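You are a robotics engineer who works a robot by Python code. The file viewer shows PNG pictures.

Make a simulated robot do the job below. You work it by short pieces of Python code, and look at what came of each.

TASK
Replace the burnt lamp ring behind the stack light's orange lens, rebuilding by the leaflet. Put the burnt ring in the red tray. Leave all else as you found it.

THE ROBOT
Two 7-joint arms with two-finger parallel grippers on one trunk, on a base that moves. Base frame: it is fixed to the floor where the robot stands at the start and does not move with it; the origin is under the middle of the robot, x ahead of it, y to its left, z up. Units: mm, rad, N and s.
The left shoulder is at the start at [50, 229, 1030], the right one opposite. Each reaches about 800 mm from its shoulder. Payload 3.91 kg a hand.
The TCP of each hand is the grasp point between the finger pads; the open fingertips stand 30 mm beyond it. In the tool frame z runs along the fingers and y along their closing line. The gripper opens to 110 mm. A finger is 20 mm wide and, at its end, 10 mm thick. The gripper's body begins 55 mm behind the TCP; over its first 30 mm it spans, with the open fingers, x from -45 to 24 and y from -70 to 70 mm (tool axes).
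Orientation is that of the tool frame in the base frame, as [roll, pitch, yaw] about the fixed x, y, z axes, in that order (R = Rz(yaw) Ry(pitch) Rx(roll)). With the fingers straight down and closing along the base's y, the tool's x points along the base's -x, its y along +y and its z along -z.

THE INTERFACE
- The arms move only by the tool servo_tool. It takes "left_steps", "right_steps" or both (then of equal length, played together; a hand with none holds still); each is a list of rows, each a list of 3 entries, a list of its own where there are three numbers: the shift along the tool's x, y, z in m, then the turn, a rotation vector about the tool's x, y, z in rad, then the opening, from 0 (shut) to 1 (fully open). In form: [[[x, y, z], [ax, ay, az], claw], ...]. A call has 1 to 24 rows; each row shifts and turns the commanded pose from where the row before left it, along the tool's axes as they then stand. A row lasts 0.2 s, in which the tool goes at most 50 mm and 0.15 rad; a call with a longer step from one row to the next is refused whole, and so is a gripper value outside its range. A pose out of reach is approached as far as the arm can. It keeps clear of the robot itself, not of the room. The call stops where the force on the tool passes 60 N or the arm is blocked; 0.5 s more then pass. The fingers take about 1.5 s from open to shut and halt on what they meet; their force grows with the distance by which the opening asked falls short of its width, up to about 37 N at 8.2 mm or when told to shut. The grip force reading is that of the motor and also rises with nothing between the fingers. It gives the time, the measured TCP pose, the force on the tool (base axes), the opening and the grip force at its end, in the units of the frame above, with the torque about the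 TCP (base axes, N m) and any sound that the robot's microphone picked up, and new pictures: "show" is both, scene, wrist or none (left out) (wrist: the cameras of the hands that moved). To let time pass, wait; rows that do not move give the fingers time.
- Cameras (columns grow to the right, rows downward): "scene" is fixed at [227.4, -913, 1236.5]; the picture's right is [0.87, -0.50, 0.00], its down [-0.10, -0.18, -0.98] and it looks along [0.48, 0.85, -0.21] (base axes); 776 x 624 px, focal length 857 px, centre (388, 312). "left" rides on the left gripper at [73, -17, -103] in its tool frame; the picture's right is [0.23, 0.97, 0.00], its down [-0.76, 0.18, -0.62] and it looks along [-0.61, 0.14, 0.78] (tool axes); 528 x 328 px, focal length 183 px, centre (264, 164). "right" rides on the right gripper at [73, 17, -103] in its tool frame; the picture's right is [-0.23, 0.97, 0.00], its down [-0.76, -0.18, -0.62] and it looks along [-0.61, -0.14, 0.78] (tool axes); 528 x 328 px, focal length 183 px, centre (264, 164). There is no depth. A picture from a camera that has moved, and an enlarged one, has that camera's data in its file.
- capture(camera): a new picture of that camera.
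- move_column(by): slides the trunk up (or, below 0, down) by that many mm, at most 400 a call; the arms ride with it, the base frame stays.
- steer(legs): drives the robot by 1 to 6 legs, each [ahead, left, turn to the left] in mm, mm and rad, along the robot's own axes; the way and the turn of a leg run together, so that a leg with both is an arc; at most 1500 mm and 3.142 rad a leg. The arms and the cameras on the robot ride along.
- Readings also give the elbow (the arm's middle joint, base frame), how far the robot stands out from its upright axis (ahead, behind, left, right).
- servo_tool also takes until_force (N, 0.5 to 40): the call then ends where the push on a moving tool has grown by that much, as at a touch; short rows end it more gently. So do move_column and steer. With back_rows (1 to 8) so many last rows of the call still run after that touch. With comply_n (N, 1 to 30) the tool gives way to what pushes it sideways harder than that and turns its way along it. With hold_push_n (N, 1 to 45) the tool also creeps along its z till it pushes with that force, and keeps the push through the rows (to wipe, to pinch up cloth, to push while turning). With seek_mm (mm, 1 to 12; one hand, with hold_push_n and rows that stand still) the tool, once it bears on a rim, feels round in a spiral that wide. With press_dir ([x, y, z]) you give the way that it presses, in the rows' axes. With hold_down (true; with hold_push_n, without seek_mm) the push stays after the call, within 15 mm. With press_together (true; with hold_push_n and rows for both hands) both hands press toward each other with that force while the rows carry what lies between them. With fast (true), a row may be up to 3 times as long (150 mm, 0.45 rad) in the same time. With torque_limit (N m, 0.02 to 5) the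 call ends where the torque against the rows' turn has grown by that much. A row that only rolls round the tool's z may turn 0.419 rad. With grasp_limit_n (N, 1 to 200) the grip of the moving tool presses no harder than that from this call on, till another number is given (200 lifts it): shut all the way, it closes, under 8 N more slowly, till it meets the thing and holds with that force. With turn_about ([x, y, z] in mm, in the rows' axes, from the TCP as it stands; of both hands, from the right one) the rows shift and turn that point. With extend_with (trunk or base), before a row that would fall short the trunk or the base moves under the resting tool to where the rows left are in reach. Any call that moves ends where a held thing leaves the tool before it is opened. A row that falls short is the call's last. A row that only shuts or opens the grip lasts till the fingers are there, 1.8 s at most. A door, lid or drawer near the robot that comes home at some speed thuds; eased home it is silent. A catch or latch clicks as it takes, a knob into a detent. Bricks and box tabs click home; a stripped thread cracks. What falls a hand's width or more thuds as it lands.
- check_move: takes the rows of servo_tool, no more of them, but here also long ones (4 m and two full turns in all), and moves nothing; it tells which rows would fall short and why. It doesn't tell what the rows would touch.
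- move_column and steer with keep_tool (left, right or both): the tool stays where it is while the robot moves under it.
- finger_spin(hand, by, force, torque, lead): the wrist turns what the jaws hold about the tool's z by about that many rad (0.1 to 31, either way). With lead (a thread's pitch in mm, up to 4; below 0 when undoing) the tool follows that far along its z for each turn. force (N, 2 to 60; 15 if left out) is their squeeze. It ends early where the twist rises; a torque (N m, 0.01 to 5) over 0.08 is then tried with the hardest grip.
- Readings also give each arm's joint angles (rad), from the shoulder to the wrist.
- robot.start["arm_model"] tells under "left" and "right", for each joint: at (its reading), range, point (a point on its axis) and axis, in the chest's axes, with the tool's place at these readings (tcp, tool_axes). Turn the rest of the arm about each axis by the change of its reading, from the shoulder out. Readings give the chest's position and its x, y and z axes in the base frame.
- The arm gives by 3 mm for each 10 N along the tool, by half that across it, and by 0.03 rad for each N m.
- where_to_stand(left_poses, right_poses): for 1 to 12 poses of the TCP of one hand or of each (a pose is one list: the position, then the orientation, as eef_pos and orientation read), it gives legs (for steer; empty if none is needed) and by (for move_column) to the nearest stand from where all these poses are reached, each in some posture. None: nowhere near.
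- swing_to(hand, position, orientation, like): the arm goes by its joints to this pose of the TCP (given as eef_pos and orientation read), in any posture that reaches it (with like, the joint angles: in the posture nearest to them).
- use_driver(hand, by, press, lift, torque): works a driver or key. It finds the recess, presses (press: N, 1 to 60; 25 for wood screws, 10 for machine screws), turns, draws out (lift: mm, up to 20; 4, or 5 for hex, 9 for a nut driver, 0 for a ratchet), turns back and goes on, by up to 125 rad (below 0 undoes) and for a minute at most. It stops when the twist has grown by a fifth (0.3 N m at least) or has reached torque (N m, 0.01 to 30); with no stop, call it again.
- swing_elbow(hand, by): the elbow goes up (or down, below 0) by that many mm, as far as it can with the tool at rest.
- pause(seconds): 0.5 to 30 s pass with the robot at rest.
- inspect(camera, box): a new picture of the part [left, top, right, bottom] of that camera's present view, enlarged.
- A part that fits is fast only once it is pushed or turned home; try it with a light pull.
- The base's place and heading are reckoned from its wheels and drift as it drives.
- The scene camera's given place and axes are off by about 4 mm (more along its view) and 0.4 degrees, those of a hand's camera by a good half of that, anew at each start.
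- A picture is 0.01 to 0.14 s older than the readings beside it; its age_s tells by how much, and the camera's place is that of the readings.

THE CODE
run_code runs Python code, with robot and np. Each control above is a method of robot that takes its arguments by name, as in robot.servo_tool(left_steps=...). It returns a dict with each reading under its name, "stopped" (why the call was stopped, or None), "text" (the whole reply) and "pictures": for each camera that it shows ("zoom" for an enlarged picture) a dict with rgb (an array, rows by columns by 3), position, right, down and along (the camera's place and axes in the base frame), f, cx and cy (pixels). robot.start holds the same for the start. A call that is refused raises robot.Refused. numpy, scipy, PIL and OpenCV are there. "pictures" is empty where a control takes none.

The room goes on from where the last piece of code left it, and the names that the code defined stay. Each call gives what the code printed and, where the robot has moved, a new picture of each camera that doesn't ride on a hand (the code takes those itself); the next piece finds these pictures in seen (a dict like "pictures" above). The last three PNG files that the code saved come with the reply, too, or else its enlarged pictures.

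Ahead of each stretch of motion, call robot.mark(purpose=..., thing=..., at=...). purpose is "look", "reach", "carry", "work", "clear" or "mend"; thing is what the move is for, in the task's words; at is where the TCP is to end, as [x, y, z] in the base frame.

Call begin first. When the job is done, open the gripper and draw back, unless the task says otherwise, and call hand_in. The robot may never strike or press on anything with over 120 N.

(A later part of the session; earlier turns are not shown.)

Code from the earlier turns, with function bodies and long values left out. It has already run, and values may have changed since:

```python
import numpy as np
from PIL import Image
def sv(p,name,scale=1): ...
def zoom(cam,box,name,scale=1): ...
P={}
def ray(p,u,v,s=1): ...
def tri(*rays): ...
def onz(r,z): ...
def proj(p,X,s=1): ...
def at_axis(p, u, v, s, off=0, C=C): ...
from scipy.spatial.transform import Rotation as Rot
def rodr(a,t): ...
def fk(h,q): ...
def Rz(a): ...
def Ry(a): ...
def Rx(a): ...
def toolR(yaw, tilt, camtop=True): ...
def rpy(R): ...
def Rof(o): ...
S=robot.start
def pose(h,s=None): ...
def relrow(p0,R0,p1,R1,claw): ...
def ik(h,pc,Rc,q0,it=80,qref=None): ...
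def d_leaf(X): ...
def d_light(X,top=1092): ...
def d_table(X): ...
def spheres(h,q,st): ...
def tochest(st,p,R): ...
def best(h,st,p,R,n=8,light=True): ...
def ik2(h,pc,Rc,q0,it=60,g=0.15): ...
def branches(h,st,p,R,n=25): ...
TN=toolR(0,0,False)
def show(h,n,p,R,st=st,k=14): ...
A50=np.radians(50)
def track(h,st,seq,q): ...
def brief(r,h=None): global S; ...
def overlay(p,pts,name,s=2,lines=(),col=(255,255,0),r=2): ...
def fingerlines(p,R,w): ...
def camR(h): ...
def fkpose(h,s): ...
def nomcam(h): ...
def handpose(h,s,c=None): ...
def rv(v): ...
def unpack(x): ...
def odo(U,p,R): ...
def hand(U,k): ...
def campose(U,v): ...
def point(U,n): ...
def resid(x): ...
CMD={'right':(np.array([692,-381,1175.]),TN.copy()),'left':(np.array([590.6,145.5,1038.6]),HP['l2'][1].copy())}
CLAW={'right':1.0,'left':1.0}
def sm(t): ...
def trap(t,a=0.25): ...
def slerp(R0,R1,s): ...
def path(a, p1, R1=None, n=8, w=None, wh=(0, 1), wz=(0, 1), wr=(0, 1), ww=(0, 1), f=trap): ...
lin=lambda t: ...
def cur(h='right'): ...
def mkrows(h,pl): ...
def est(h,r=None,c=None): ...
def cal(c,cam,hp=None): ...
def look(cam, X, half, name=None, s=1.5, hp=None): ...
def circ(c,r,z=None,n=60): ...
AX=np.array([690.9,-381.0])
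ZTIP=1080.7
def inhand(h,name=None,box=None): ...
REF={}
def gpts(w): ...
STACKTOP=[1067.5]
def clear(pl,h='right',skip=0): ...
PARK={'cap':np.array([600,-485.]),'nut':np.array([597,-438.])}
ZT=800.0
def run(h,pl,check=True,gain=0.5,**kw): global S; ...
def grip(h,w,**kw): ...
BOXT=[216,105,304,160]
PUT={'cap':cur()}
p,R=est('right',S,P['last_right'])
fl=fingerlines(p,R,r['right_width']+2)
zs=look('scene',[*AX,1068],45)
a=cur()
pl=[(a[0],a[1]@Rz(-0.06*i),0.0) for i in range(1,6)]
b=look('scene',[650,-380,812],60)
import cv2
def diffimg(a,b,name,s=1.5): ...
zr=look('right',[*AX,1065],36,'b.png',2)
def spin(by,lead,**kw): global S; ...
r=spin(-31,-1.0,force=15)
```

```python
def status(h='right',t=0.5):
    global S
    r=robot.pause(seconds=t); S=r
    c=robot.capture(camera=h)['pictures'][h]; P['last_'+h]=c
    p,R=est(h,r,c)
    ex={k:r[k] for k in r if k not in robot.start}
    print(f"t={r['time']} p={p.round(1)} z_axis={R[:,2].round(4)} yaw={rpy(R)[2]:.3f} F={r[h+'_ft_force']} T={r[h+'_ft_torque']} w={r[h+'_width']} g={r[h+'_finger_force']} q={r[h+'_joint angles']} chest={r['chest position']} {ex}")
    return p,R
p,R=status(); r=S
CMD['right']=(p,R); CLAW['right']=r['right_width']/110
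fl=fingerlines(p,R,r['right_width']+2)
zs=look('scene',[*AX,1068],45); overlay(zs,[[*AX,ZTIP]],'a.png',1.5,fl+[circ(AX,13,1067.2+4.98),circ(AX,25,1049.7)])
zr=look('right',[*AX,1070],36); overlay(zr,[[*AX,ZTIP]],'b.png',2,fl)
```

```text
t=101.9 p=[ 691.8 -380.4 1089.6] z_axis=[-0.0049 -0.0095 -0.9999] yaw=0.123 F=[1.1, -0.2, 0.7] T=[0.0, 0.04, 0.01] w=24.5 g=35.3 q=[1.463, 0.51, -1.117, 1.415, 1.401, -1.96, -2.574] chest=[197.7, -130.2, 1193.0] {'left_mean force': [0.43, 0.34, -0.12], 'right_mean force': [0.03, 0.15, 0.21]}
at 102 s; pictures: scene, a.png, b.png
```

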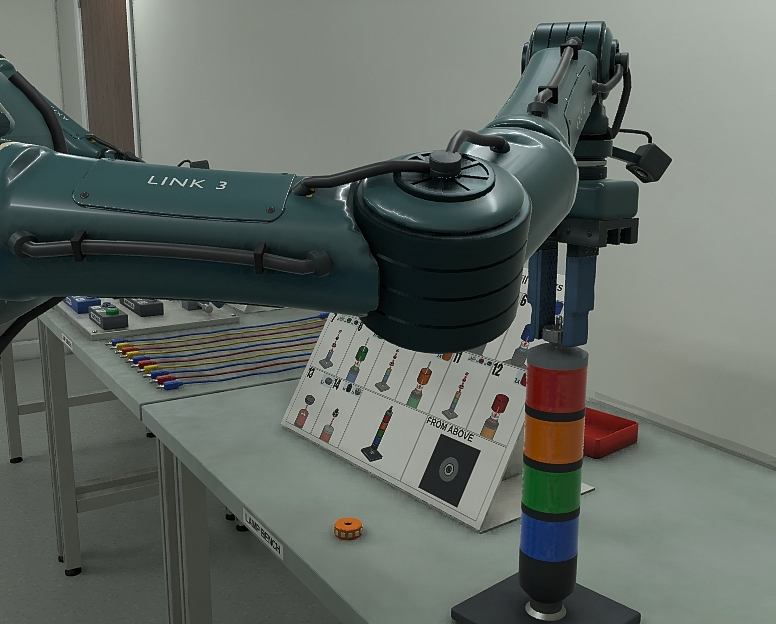

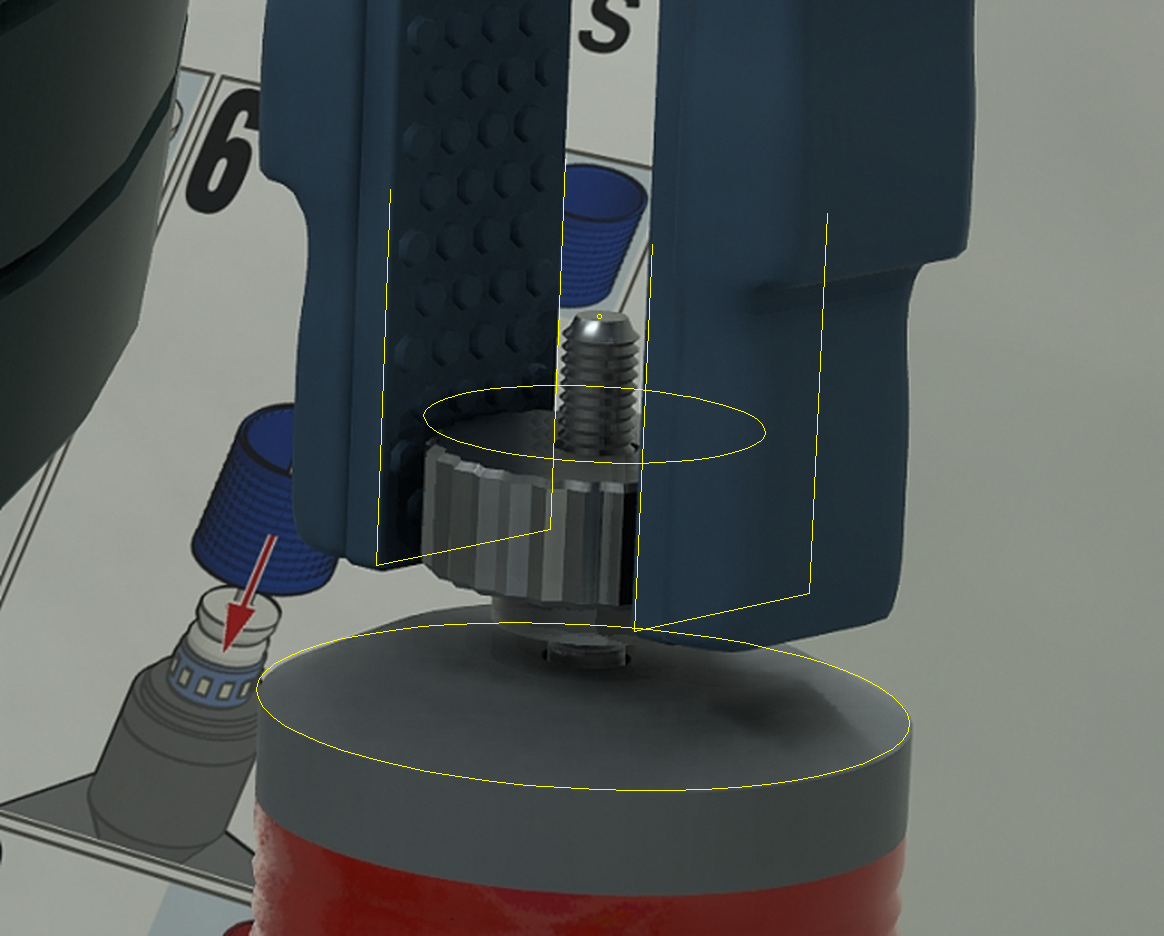

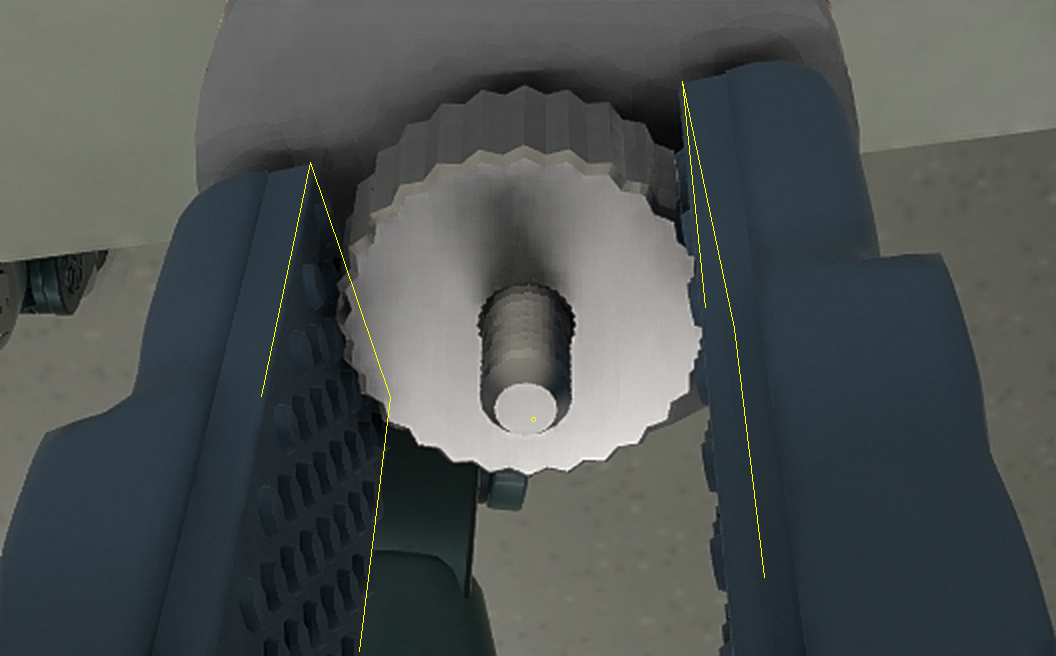

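```python
def rollprof(total):
    n=int(np.ceil(abs(total)/0.41+0.8)); w=np.ones(n); w[0]=w[-1]=0.6
    return w/w.sum()*total
def rollpath(a,total,dz=0.0,claw=None):
    p,R,c=a; out=[]; acc=0
    for d in rollprof(total):
        acc+=d; out.append((p+R[:,2]*dz*acc/total,R@Rz(acc),c if claw is None else claw))
    return out
CMD['right']=(np.array([691.2,-380.8,1089.3]),R)
robot.mark(purpose='work',thing='nut',at=[*AX,1090])
a=cur(); pl=[(a[0],a[1],33/110)]; pl+=rollpath(pl[-1],5.0)
r=run('right',pl,gain=0,grasp_limit_n=200)
p,R=est('right',S,P['last_right']); print(R[:,2].round(4))
fl=fingerlines(p,R,r['right_width']+2)
zs=look('scene',[*AX,1068],45); overlay(zs,[[*AX,ZTIP]],'a.png',1.5,fl+[circ(AX,13,1067.2+3.1),circ(AX,25,1049.7)])
zr=look('right',[*AX,1070],36); overlay(zr,[[*AX,ZTIP]],'b.png',2,fl)
```

```text
t=105.3 stop= p=[ 692.8 -381.2 1089.1] dp=[ 1.6 -0.4 -0.2] dR=[-0.0017  0.0033  0.0007] F=[-0.5, -0.2, 0.0] T=[-0.03, 0.02, 0.03] w=33.5 g=0.0 chest=[198.8, -131.7, 1194.5] q=[1.616, 0.553, -1.368, 1.412, 1.569, -1.813, 2.436] 
[-0.0082 -0.0112 -0.9999]
at 105 s; pictures: scene, a.png, b.png
```

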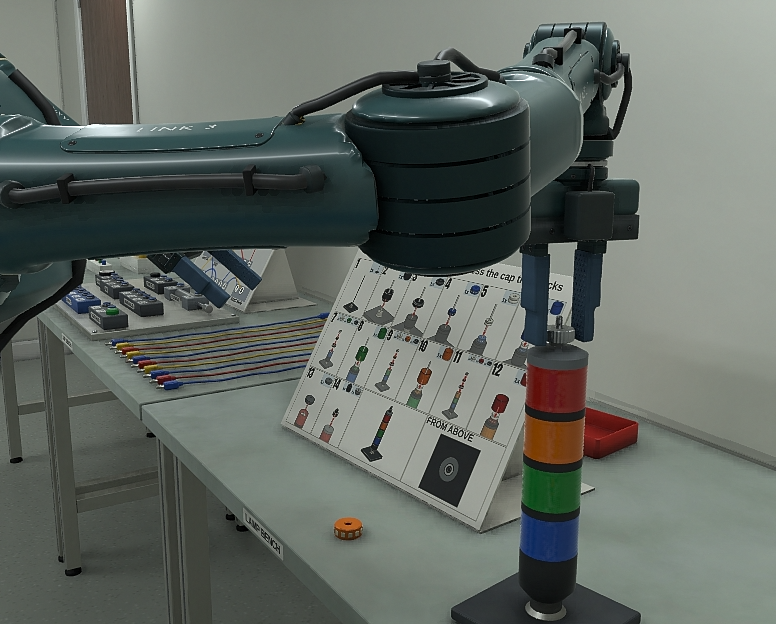

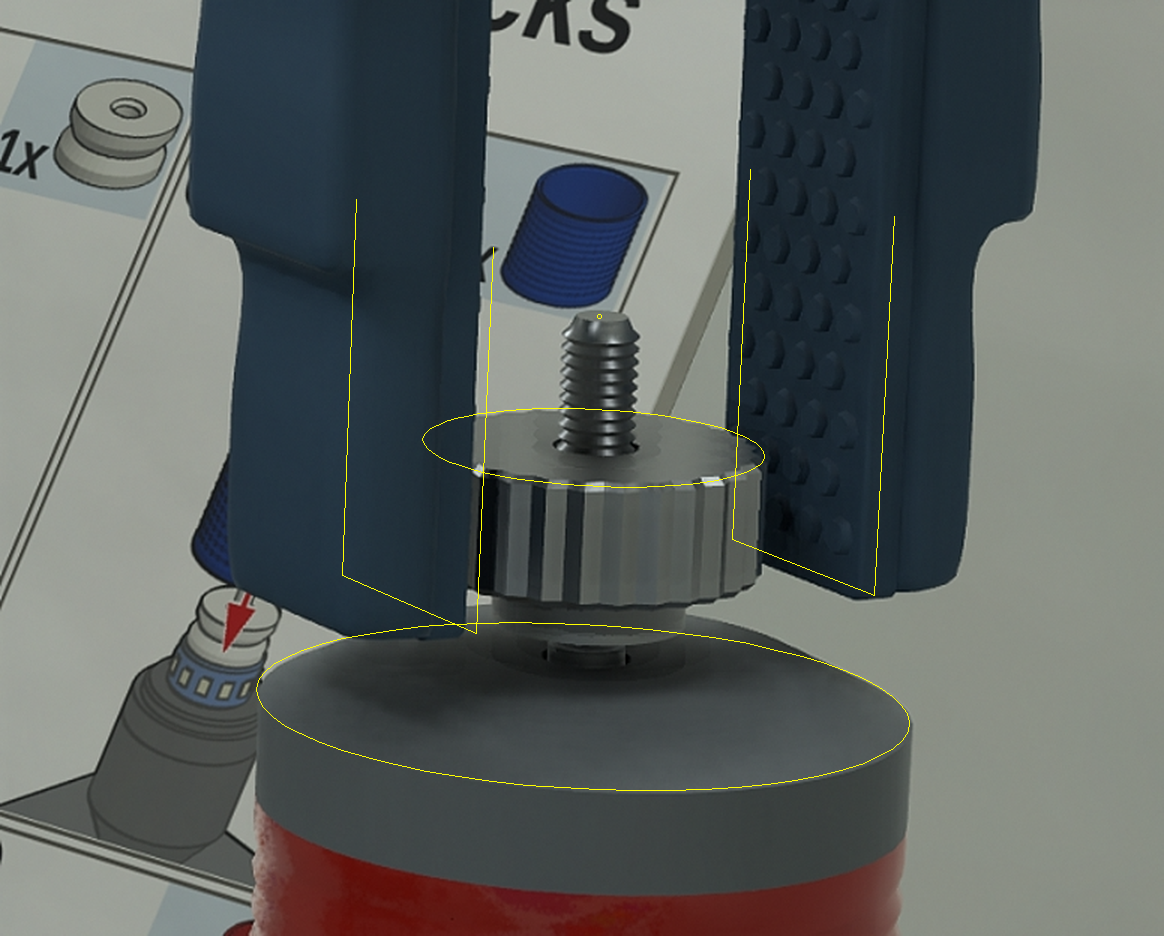

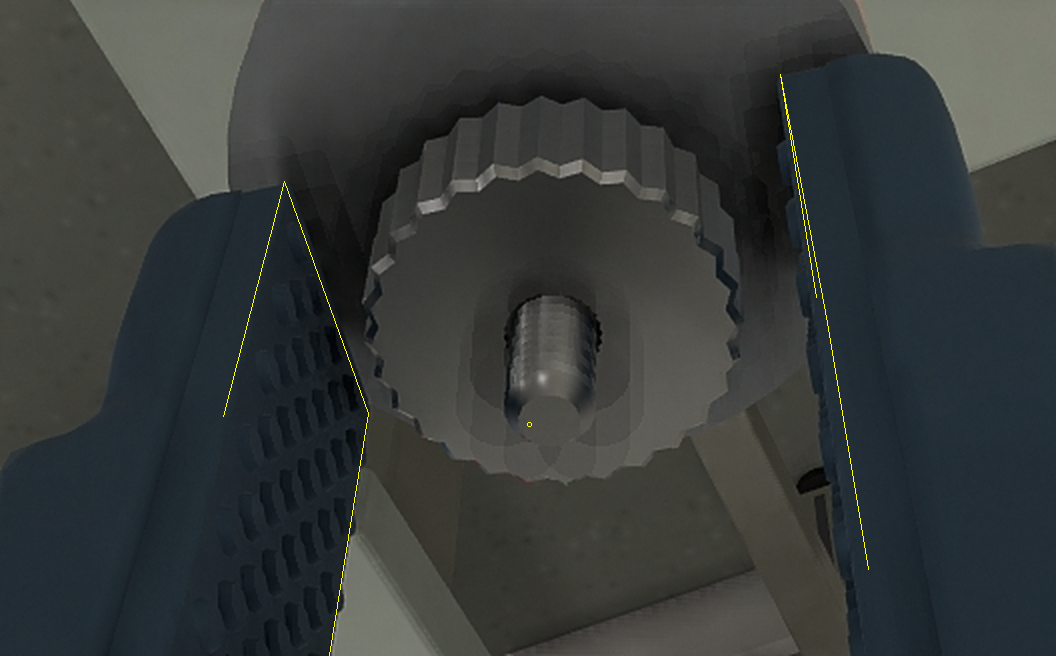

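```python
e=np.r_[AX,ZTIP]-onz(ray(zr,549,421,2),ZTIP); print(e,p+e)
def upright(R):
    z=R[:,2]; v=np.cross(z,[0,0,-1.]); return Rot.from_rotvec(v).as_matrix()@R
Rn=upright(R); Rl=Rot.from_rotvec(-np.cross([-0.0065,-0.0103,-1],[0,0,-1.])).as_matrix()@Rn
print(Rl[:,2])
CMD['right']=(np.array([691.6,-380.9,1089.1]),Rl)
NUTZ=3.1
pl=[(np.r_[AX,1086.3+NUTZ+0.1],Rn,33/110),(np.r_[AX,1086.3+NUTZ+0.1],Rn,21.5/110)]
r=run('right',pl,gain=0)
pl=rollpath(cur(),-4.5,-4.5/6.283); pl+=[pl[-1]]*2
try:
    r=run('right',pl,gain=0)
except robot.Refused as ex: print('refused',ex)
p,R=est('right',S,P['last_right']); print(R[:,2].round(4))
fl=fingerlines(p,R,r['right_width']+2)
zs=look('scene',[*AX,1068],45); overlay(zs,[[*AX,ZTIP]],'a.png',1.5,fl+[circ(AX,13,1067.2+3.1+0.72),circ(AX,25,1049.7)])
zr=look('right',[*AX,1070],36); overlay(zr,[[*AX,ZTIP]],'b.png',2,fl)
```

```text
[-1.3  0.2  0. ] [ 691.51516371 -380.96296769 1089.10973577]
[-0.0065001  -0.01030011 -0.99992583]
t=106.2 stop= p=[ 691.5 -381.4 1089.9] dp=[ 0.6 -0.4  0.4] dR=[-0.0008  0.0016 -0.0035] F=[0.7, -0.7, 1.2] T=[-0.01, -0.11, 0.0] w=25.1 g=14.6 chest=[198.8, -131.7, 1194.5] q=[1.613, 0.562, -1.361, 1.421, 1.573, -1.806, 2.442] 
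t=109.1 stop= p=[ 690.9 -381.2 1091.1] dp=[ 0.  -0.2  0.8] dR=[ 0.0006 -0.0078  0.0027] F=[2.7, -1.1, 0.8] T=[-0.01, -0.02, -0.02] w=25.1 g=14.4 chest=[197.2, -131.1, 1191.4] q=[1.627, 0.565, -1.368, 1.428, 1.58, -1.801, -2.061] {'right_mean force': [3.31, -1.23, 0.31]}
[ 7.8e-03  6.0e-04 -1.0e+00]
at 109 s; pictures: scene, a.png, b.png
```

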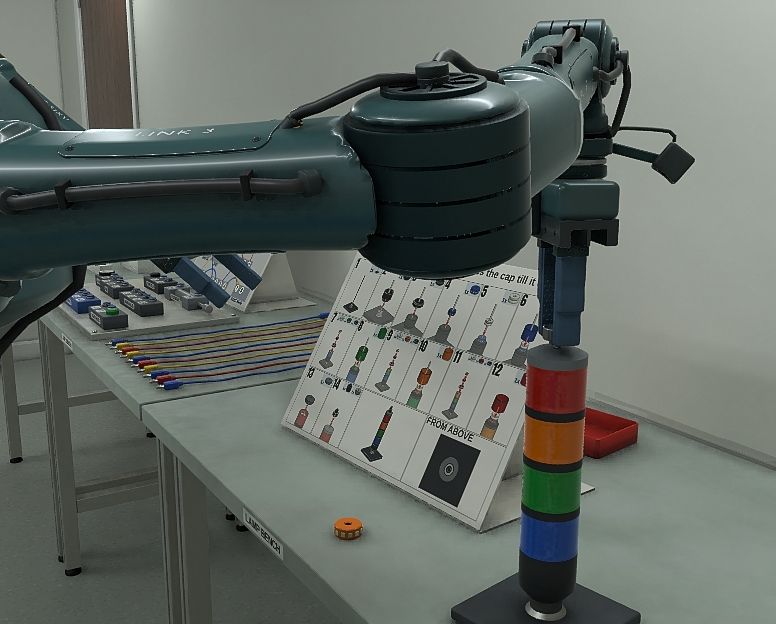

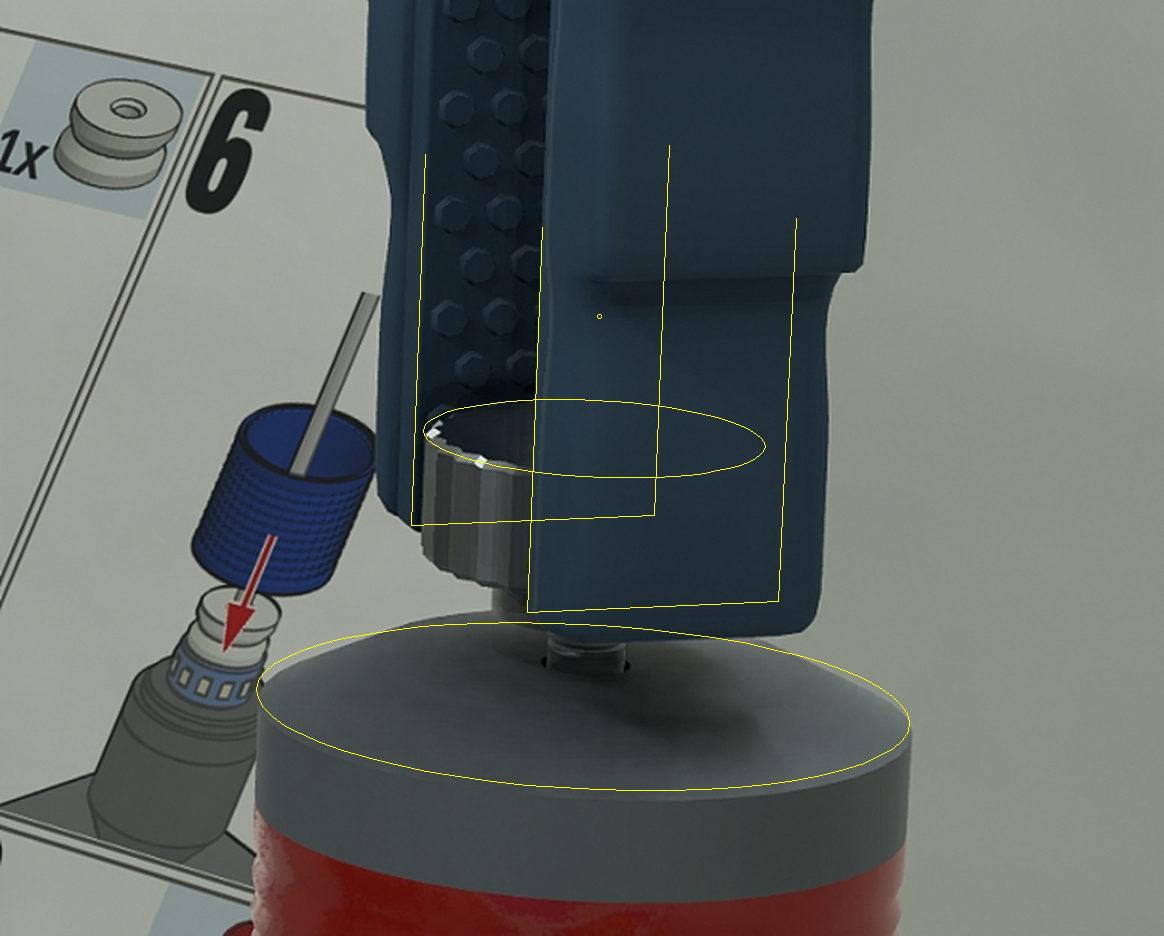

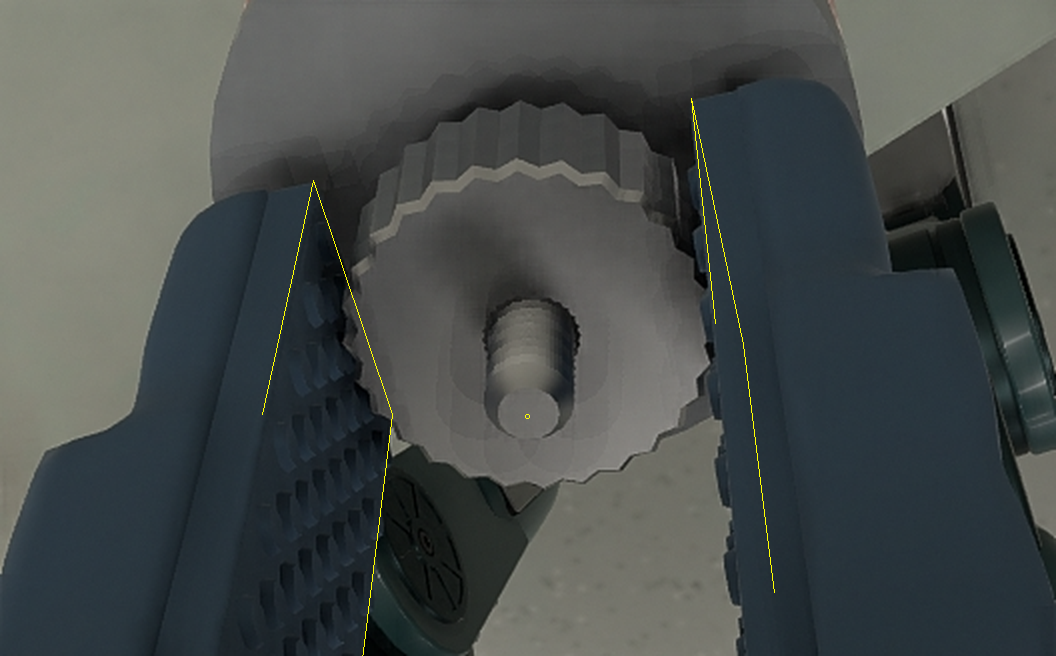

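```python
b=look('scene',[650,-380,812],60); diffimg(P['base0'],b,'a.png',1)
z=robot.inspect(camera='scene',box=[540,370,680,490])['pictures']['zoom']; diffimg(P['s_tray'],z,'b.png',1)
z=robot.inspect(camera='scene',box=[500,295,610,395])['pictures']['zoom']; diffimg(P['s_top'],z,'c.png',1)
```

```text
at 109 s; pictures: a.png, b.png, c.png
```

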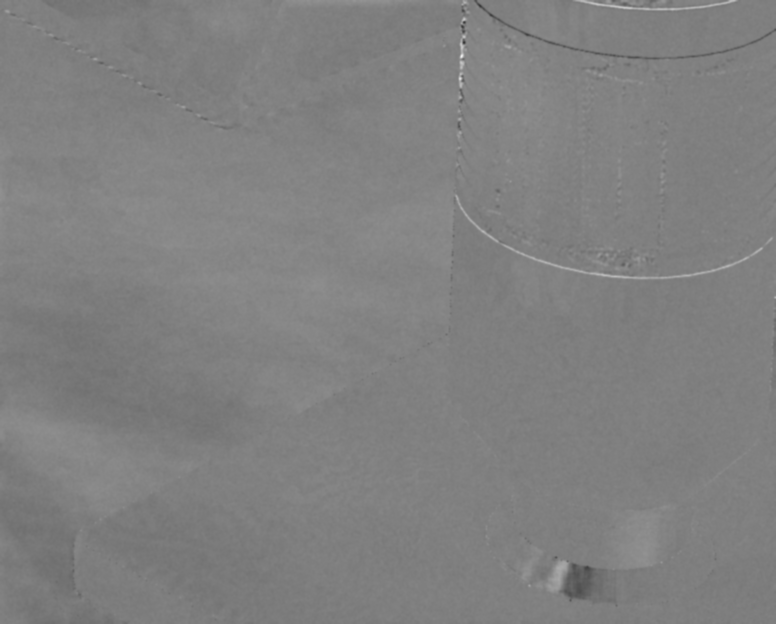

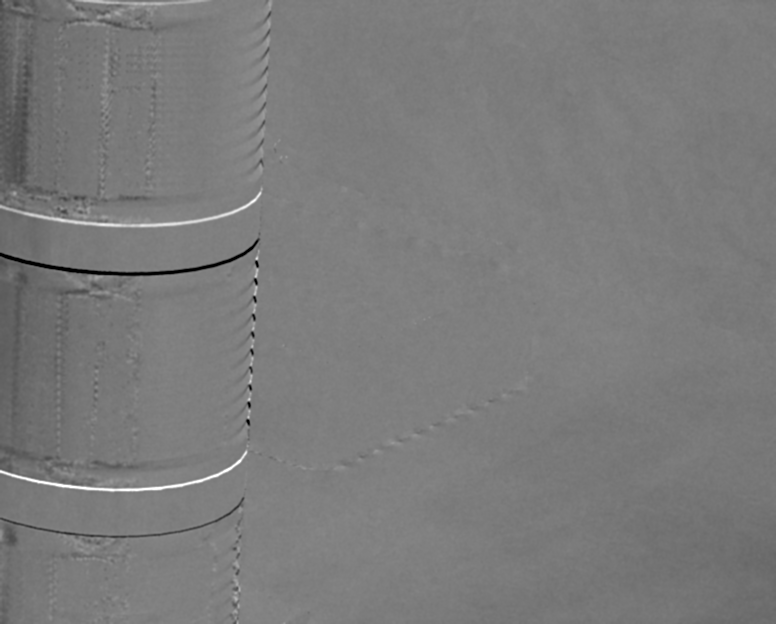

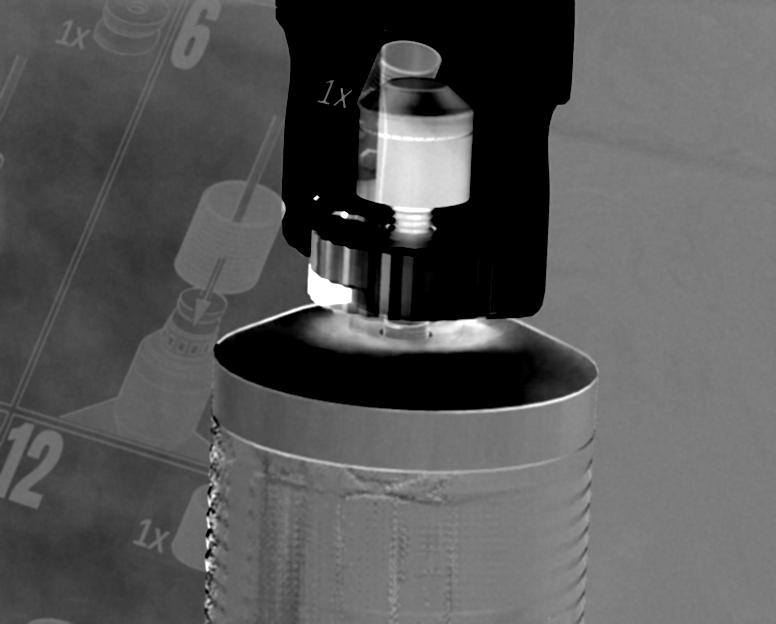

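```python
NUTZ=3.1+0.72
def q7(): return S['right_joint angles'][6]
def meanF(r): return np.array(r.get('right_mean force',r['right_ft_force']))
import io,contextlib
def qrun(*a,**k):
    with contextlib.redirect_stdout(io.StringIO()): return run(*a,**k)
PULL=[0.0]
def stroke_off(n):
    global NUTZ
    for i in range(n):
        F=meanF(S); a=cur()
        sh=np.r_[np.clip(0.07*F[:2],-0.3,0.3),-PULL[0]]
        back=2.62-q7()
        pl=[(a[0],a[1],33/110)]
        rp=rollpath(pl[-1],back); pl+=[(p+sh*(k+1)/len(rp),R,c) for k,(p,R,c) in enumerate(rp)]
        pl+=[(pl[-1][0],pl[-1][1],21.5/110)]
        r=qrun('right',pl,gain=0); F0=r['right_ft_force']
        if r['stopped']: print(r['text']); return False
        PULL[0]=0.5
        pl=rollpath(cur(),-5.0,-5.0/6.283-PULL[0]); pl+=[pl[-1]]*2
        r=qrun('right',pl,gain=0); NUTZ+=5.0/6.283
        p,R=est('right',S,P['last_right']); F=meanF(r)
        print(f"t={r['time']} nut+{NUTZ:.1f} p={p.round(1)} cmd={CMD['right'][0].round(1)} z={R[:2,2].round(4)} F0={F0} F={F} T={r['right_ft_torque']} w={r['right_width']} chest={r['chest position'][2]} q={r['right_joint angles']} {r.get('heard','')} {r['stopped'] or ''}")
        if r['stopped'] or np.linalg.norm(F[:2])>7 or F[2]>-0.4 or F[2]<-6: return False
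    return True
def nutlook():
    p,R=est('right',S,P['last_right'])
    fl=fingerlines(p,R,S['right_width']+2)
    zs=look('scene',[*AX,1066+NUTZ/2],45); overlay(zs,[[*AX,ZTIP]],'a.png',1.5,fl+[circ(AX,13,1067.2+NUTZ),circ(AX,7.5,1053.2+NUTZ)])
    zr=look('right',[*AX,1067+NUTZ],36); overlay(zr,[[*AX,ZTIP]],'b.png',2,fl)
robot.mark(purpose='work',thing='nut',at=[*AX,1095])
stroke_off(6); nutlook()
```

```text
t=116.4 nut+4.6 p=[ 691.3 -381.1 1091.6] cmd=[ 691.1 -381.1 1091.5] z=[-0.0002  0.0018] F0=[2.5, -0.6, 0.6] F=[ 0.36 -0.06  0.02] T=[0.0, 0.0, -0.02] w=25.1 chest=1196.4 q=[1.6, 0.562, -1.344, 1.424, 1.562, -1.813, -2.382]
at 116 s; pictures: scene, a.png, b.png
```

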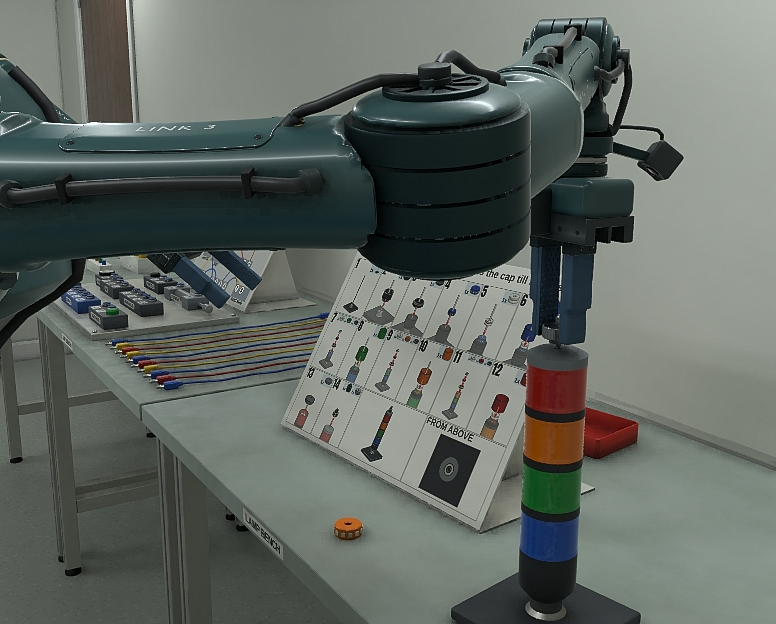

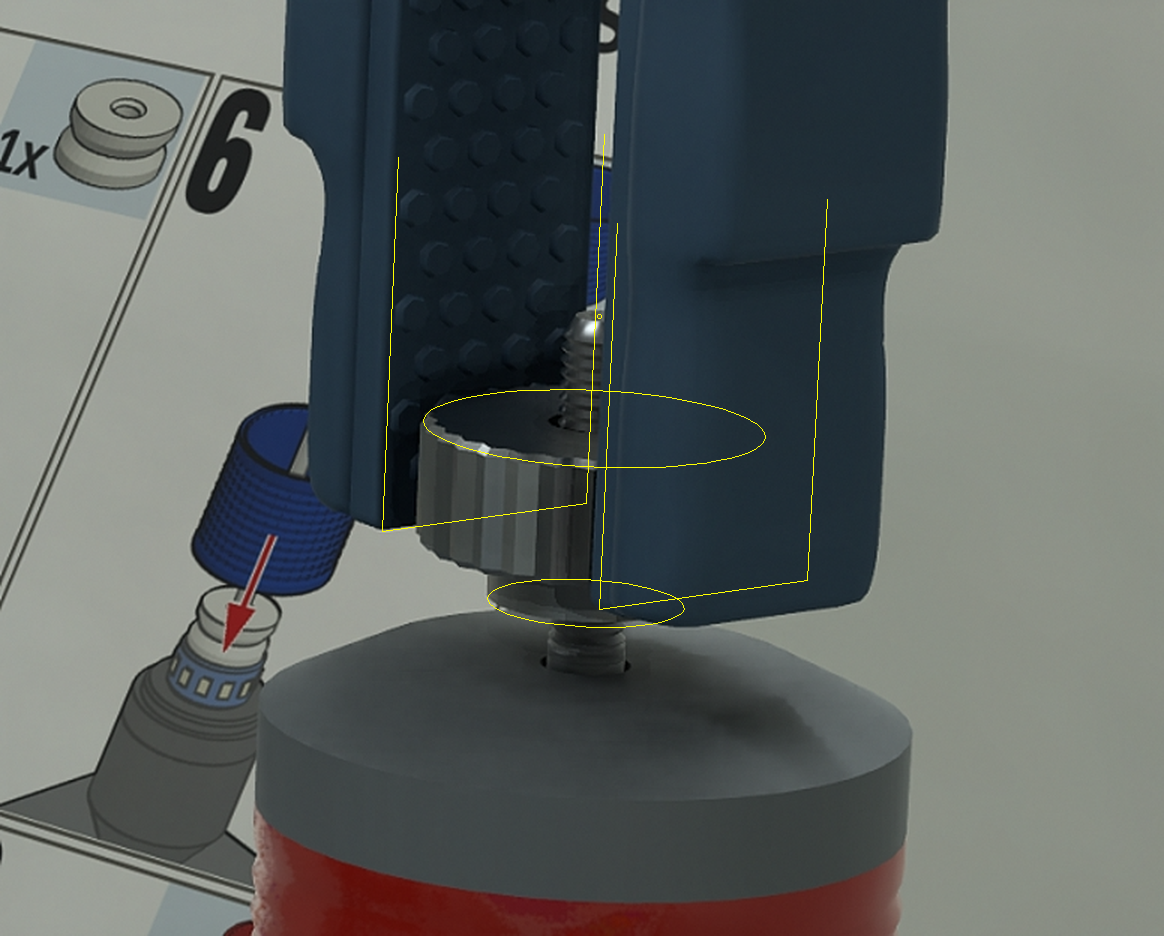

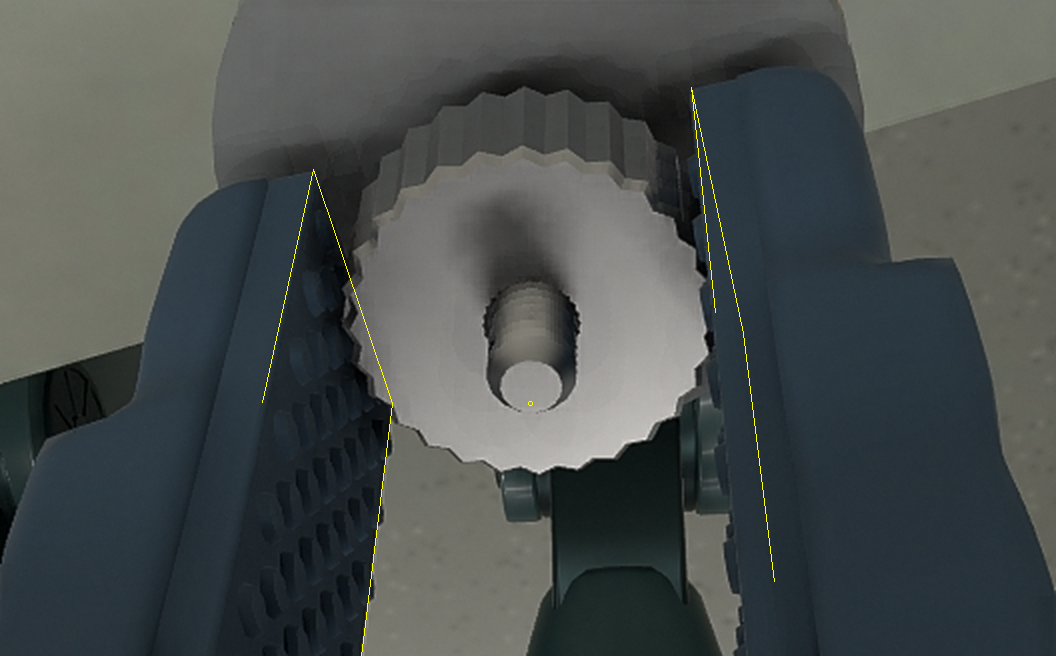

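```python
robot.mark(purpose='carry',thing='nut',at=[*AX,1124])
REF['nut']=inhand('right','b.png',BOXT)
a=cur(); r=run('right',path(a,a[0]+[0,0,32],n=8,f=lin),until_force=4,gain=0.3)
p,R=est('right',S,P['last_right'])
fl=fingerlines(p,R,S['right_width']+2)
zs=look('scene',[*AX,1080],45); overlay(zs,[[*AX,ZTIP]],'a.png',1.5,fl)
REF['nut']=inhand('right','c.png',BOXT)
```

```text
t=118.5 stop= p=[ 689.7 -381.2 1123.8] dp=[-1.4 -0.1  0.3] dR=[ 0.0016  0.0017 -0.0008] F=[0.1, -0.3, -0.1] T=[0.0, -0.02, 0.0] w=25.1 g=14.9 chest=[197.3, -131.0, 1193.9] q=[1.714, 0.552, -1.405, 1.384, 1.651, -1.829, -2.389]
at 119 s; pictures: scene, b.png, a.png, c.png
```

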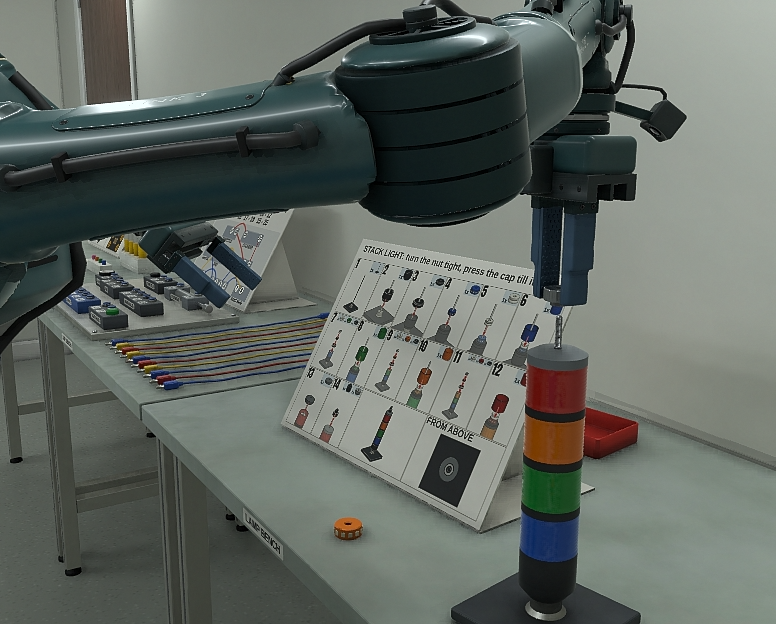

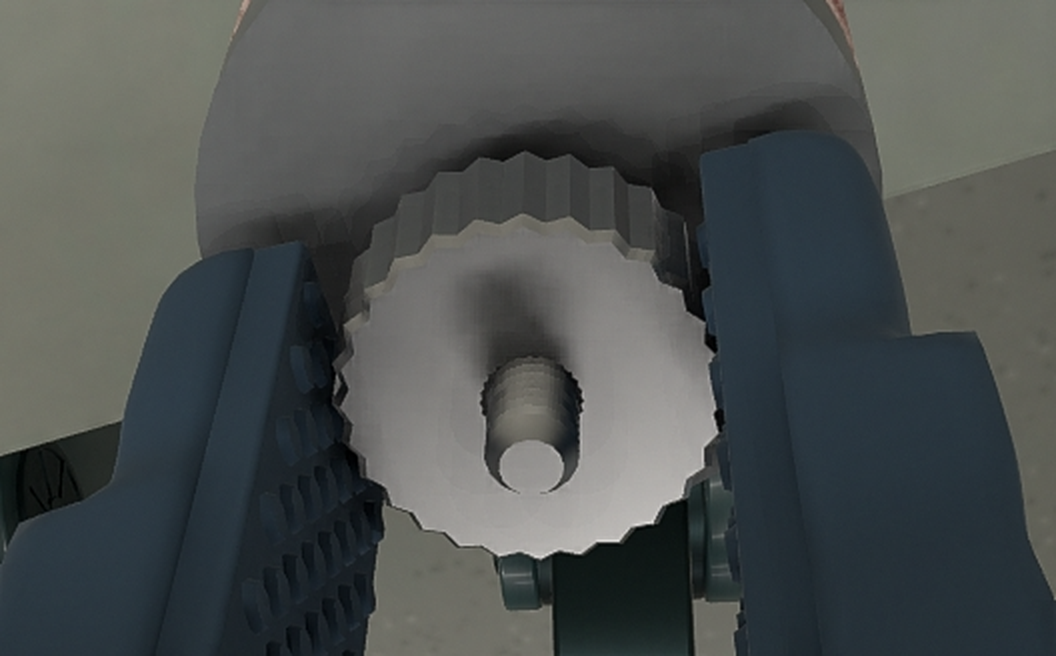

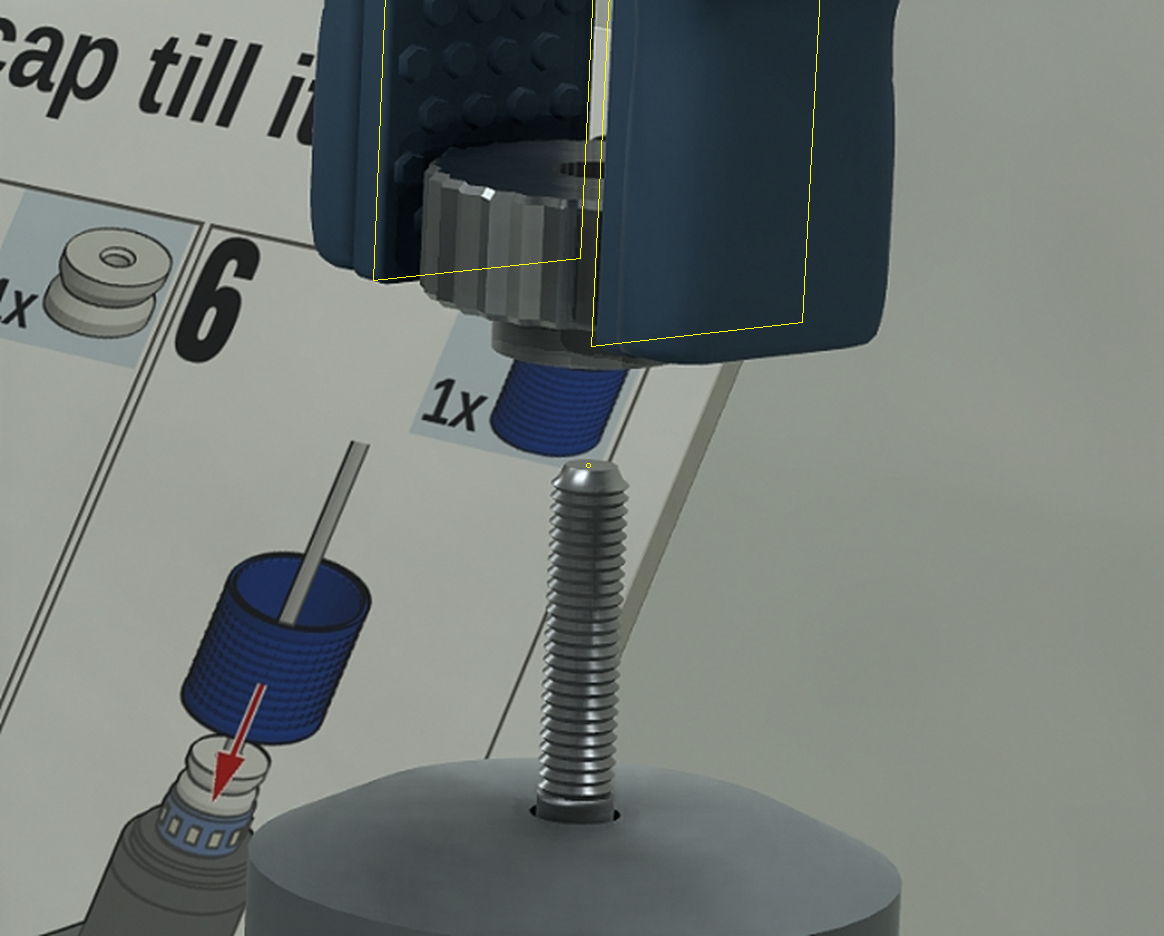

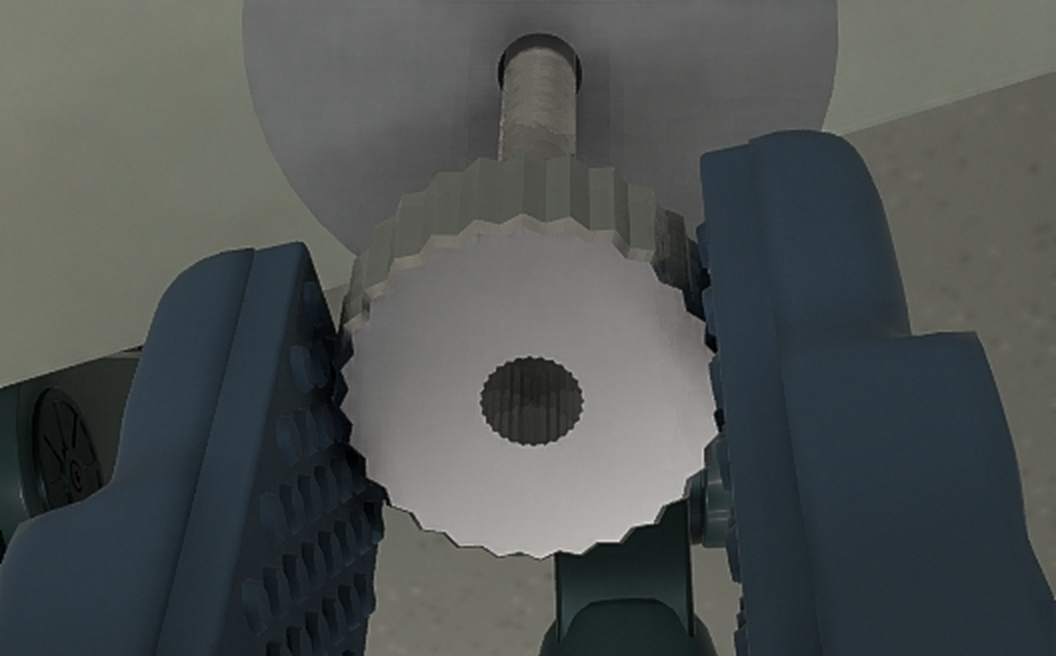

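```python
STACKTOP[0]=1053
PARK['nut']=np.array([594,-440.]); RN=toolR(-0.3,0)
robot.mark(purpose='carry',thing='nut',at=[*PARK['nut'],ZT+33.4])
pl=path(cur(),[*PARK['nut'],ZT+38],RN,n=13,wh=(0,0.5),wz=(0.25,1),wr=(0,0.5))
m=clear(pl); assert m[0]>8
r=run('right',pl)
a=cur(); r=run('right',path(a,a[0]-[0,0,8],n=6,f=lin),until_force=2.5)
sv(P['last_right'],'b.png',2)
```

```text
clearance light 12.9 leaflet 229.1 table 8.0
t=121.4 stop= p=[ 595.4 -439.2  837.9] dp=[ 1.4  0.8 -0.1] dR=[0.0004 0.0038 0.0046] F=[1.2, 0.3, -0.5] T=[0.02, -0.01, 0.03] w=25.1 g=14.7 chest=[199.1, -131.1, 1200.2] q=[1.196, 0.873, -1.623, 1.723, 1.274, -1.279, -2.105] 
t=123.2 stop=stopped in row 6 (right hand): the force on the tool changed by as much as was asked; the  p=[ 594.7 -439.4  833. ] dp=[0.  0.3 3. ] dR=[-0.001   0.0019  0.0021] F=[-0.2, -0.1, 0.5] T=[0.0, -0.02, -0.04] w=25.1 g=13.9 chest=[199.0, -131.1, 1200.2] q=[1.187, 0.869, -1.625, 1.714, 1.267, -1.272, -2.107]
at 123 s; pictures: scene, b.png
```

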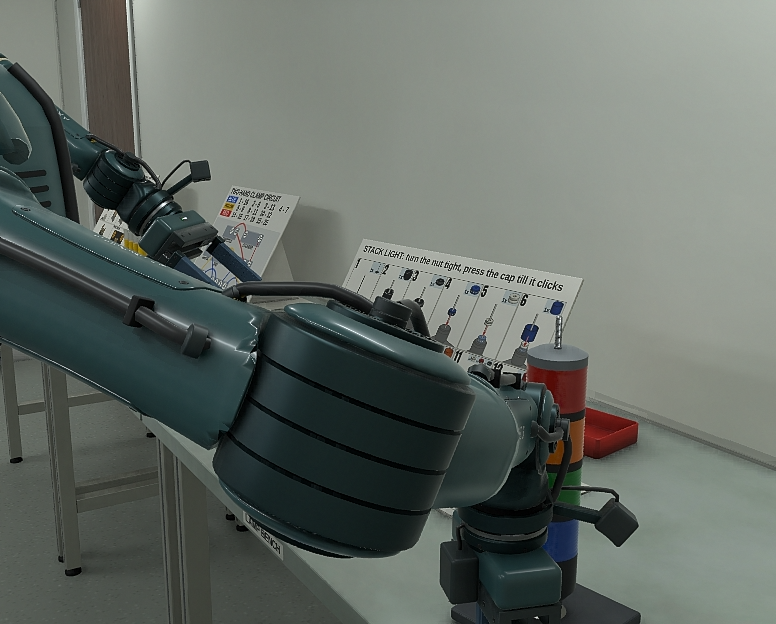

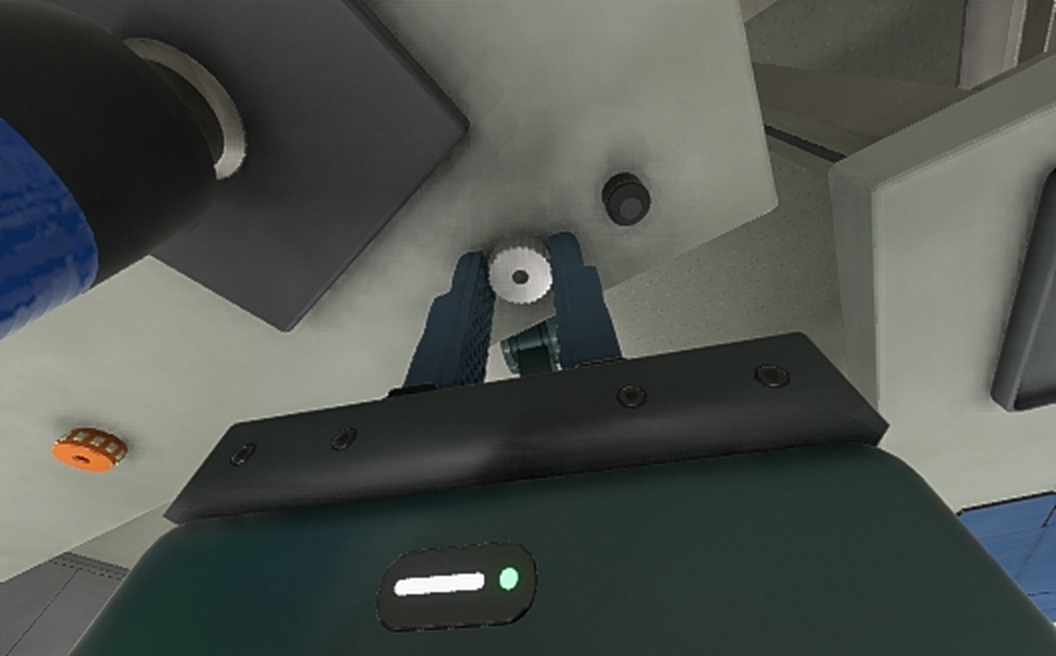

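```python
PUT['nut']=cur()
robot.mark(purpose='clear',thing='nut',at=[*PARK['nut'],860])
r=grip('right',36)
YAW=0.15; TLy=toolR(YAW,A50); FW=np.array([np.cos(YAW),np.sin(YAW),0]); KT=np.array([-10,0,30.])
def tl(xy,zk,R=None,d=0.5):
    R=TLy if R is None else R
    f=np.r_[R[:2,2],0]; f/=np.linalg.norm(f)
    return np.r_[xy[:2],zk]+f*d-R@KT
def corner(p,R): return p+R@KT
print(tl(AX,1042))
robot.mark(purpose='reach',thing='lid',at=list(map(float,tl(AX,1042))))
a=cur()
pl=path(a,tl(AX,1062)-FW*55,TLy,n=13,w=64,wz=(0,1),wh=(0.15,1),wr=(0.15,1),ww=(0.2,0.7))
pl+=path(pl[-1],tl(AX,1054),n=5,wz=(0.3,1))
m=clear(pl); assert m[0]>3
r=run('right',pl)
def view(zc,circs,half=45,h='right',pts=()):
    p,R=est(h,S,P['last_'+h]); fl=fingerlines(p,R,S[h+'_width']+2)
    zs=look('scene',[*AX,zc],half); overlay(zs,[[*AX,ZTIP],*pts],'a.png',1.5,fl+circs)
    zr=look(h,[*AX,zc],half*1.1); overlay(zr,[[*AX,ZTIP],*pts],'b.png',2,fl+circs)
    return zs,zr,p,R
zs,zr,p,R=view(1060,[circ(AX,25,1049.1),circ(AX,25,1040.9)],50)
```

```text
t=123.8 stop= p=[ 594.7 -439.4  832.9] dp=[-0. -0. -0.] dR=[ 0.      0.0001 -0.0007] F=[0.2, -0.1, 0.4] T=[0.03, -0.02, -0.05] w=36.4 g=0.1 chest=[199.0, -131.1, 1200.2] q=[1.187, 0.869, -1.625, 1.714, 1.267, -1.272, -2.107] {'right_mean force': [0.05, -0.09, -0.09]}
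[ 675.02680582 -383.39899866 1068.94407272]
clearance light 4.8 leaflet 226.6 table 4.2
t=127.6 stop= p=[ 673.3 -383.9 1081.2] dp=[-1.8 -0.5  0.3] dR=[ 0.0018 -0.0061 -0.0029] F=[0.4, 0.0, -0.4] T=[-0.01, 0.01, -0.02] w=63.1 g=0.1 chest=[197.3, -129.8, 1202.0] q=[1.429, 1.019, -1.405, 2.169, 0.834, -1.087, -2.152]
at 128 s; pictures: scene, a.png, b.png
```

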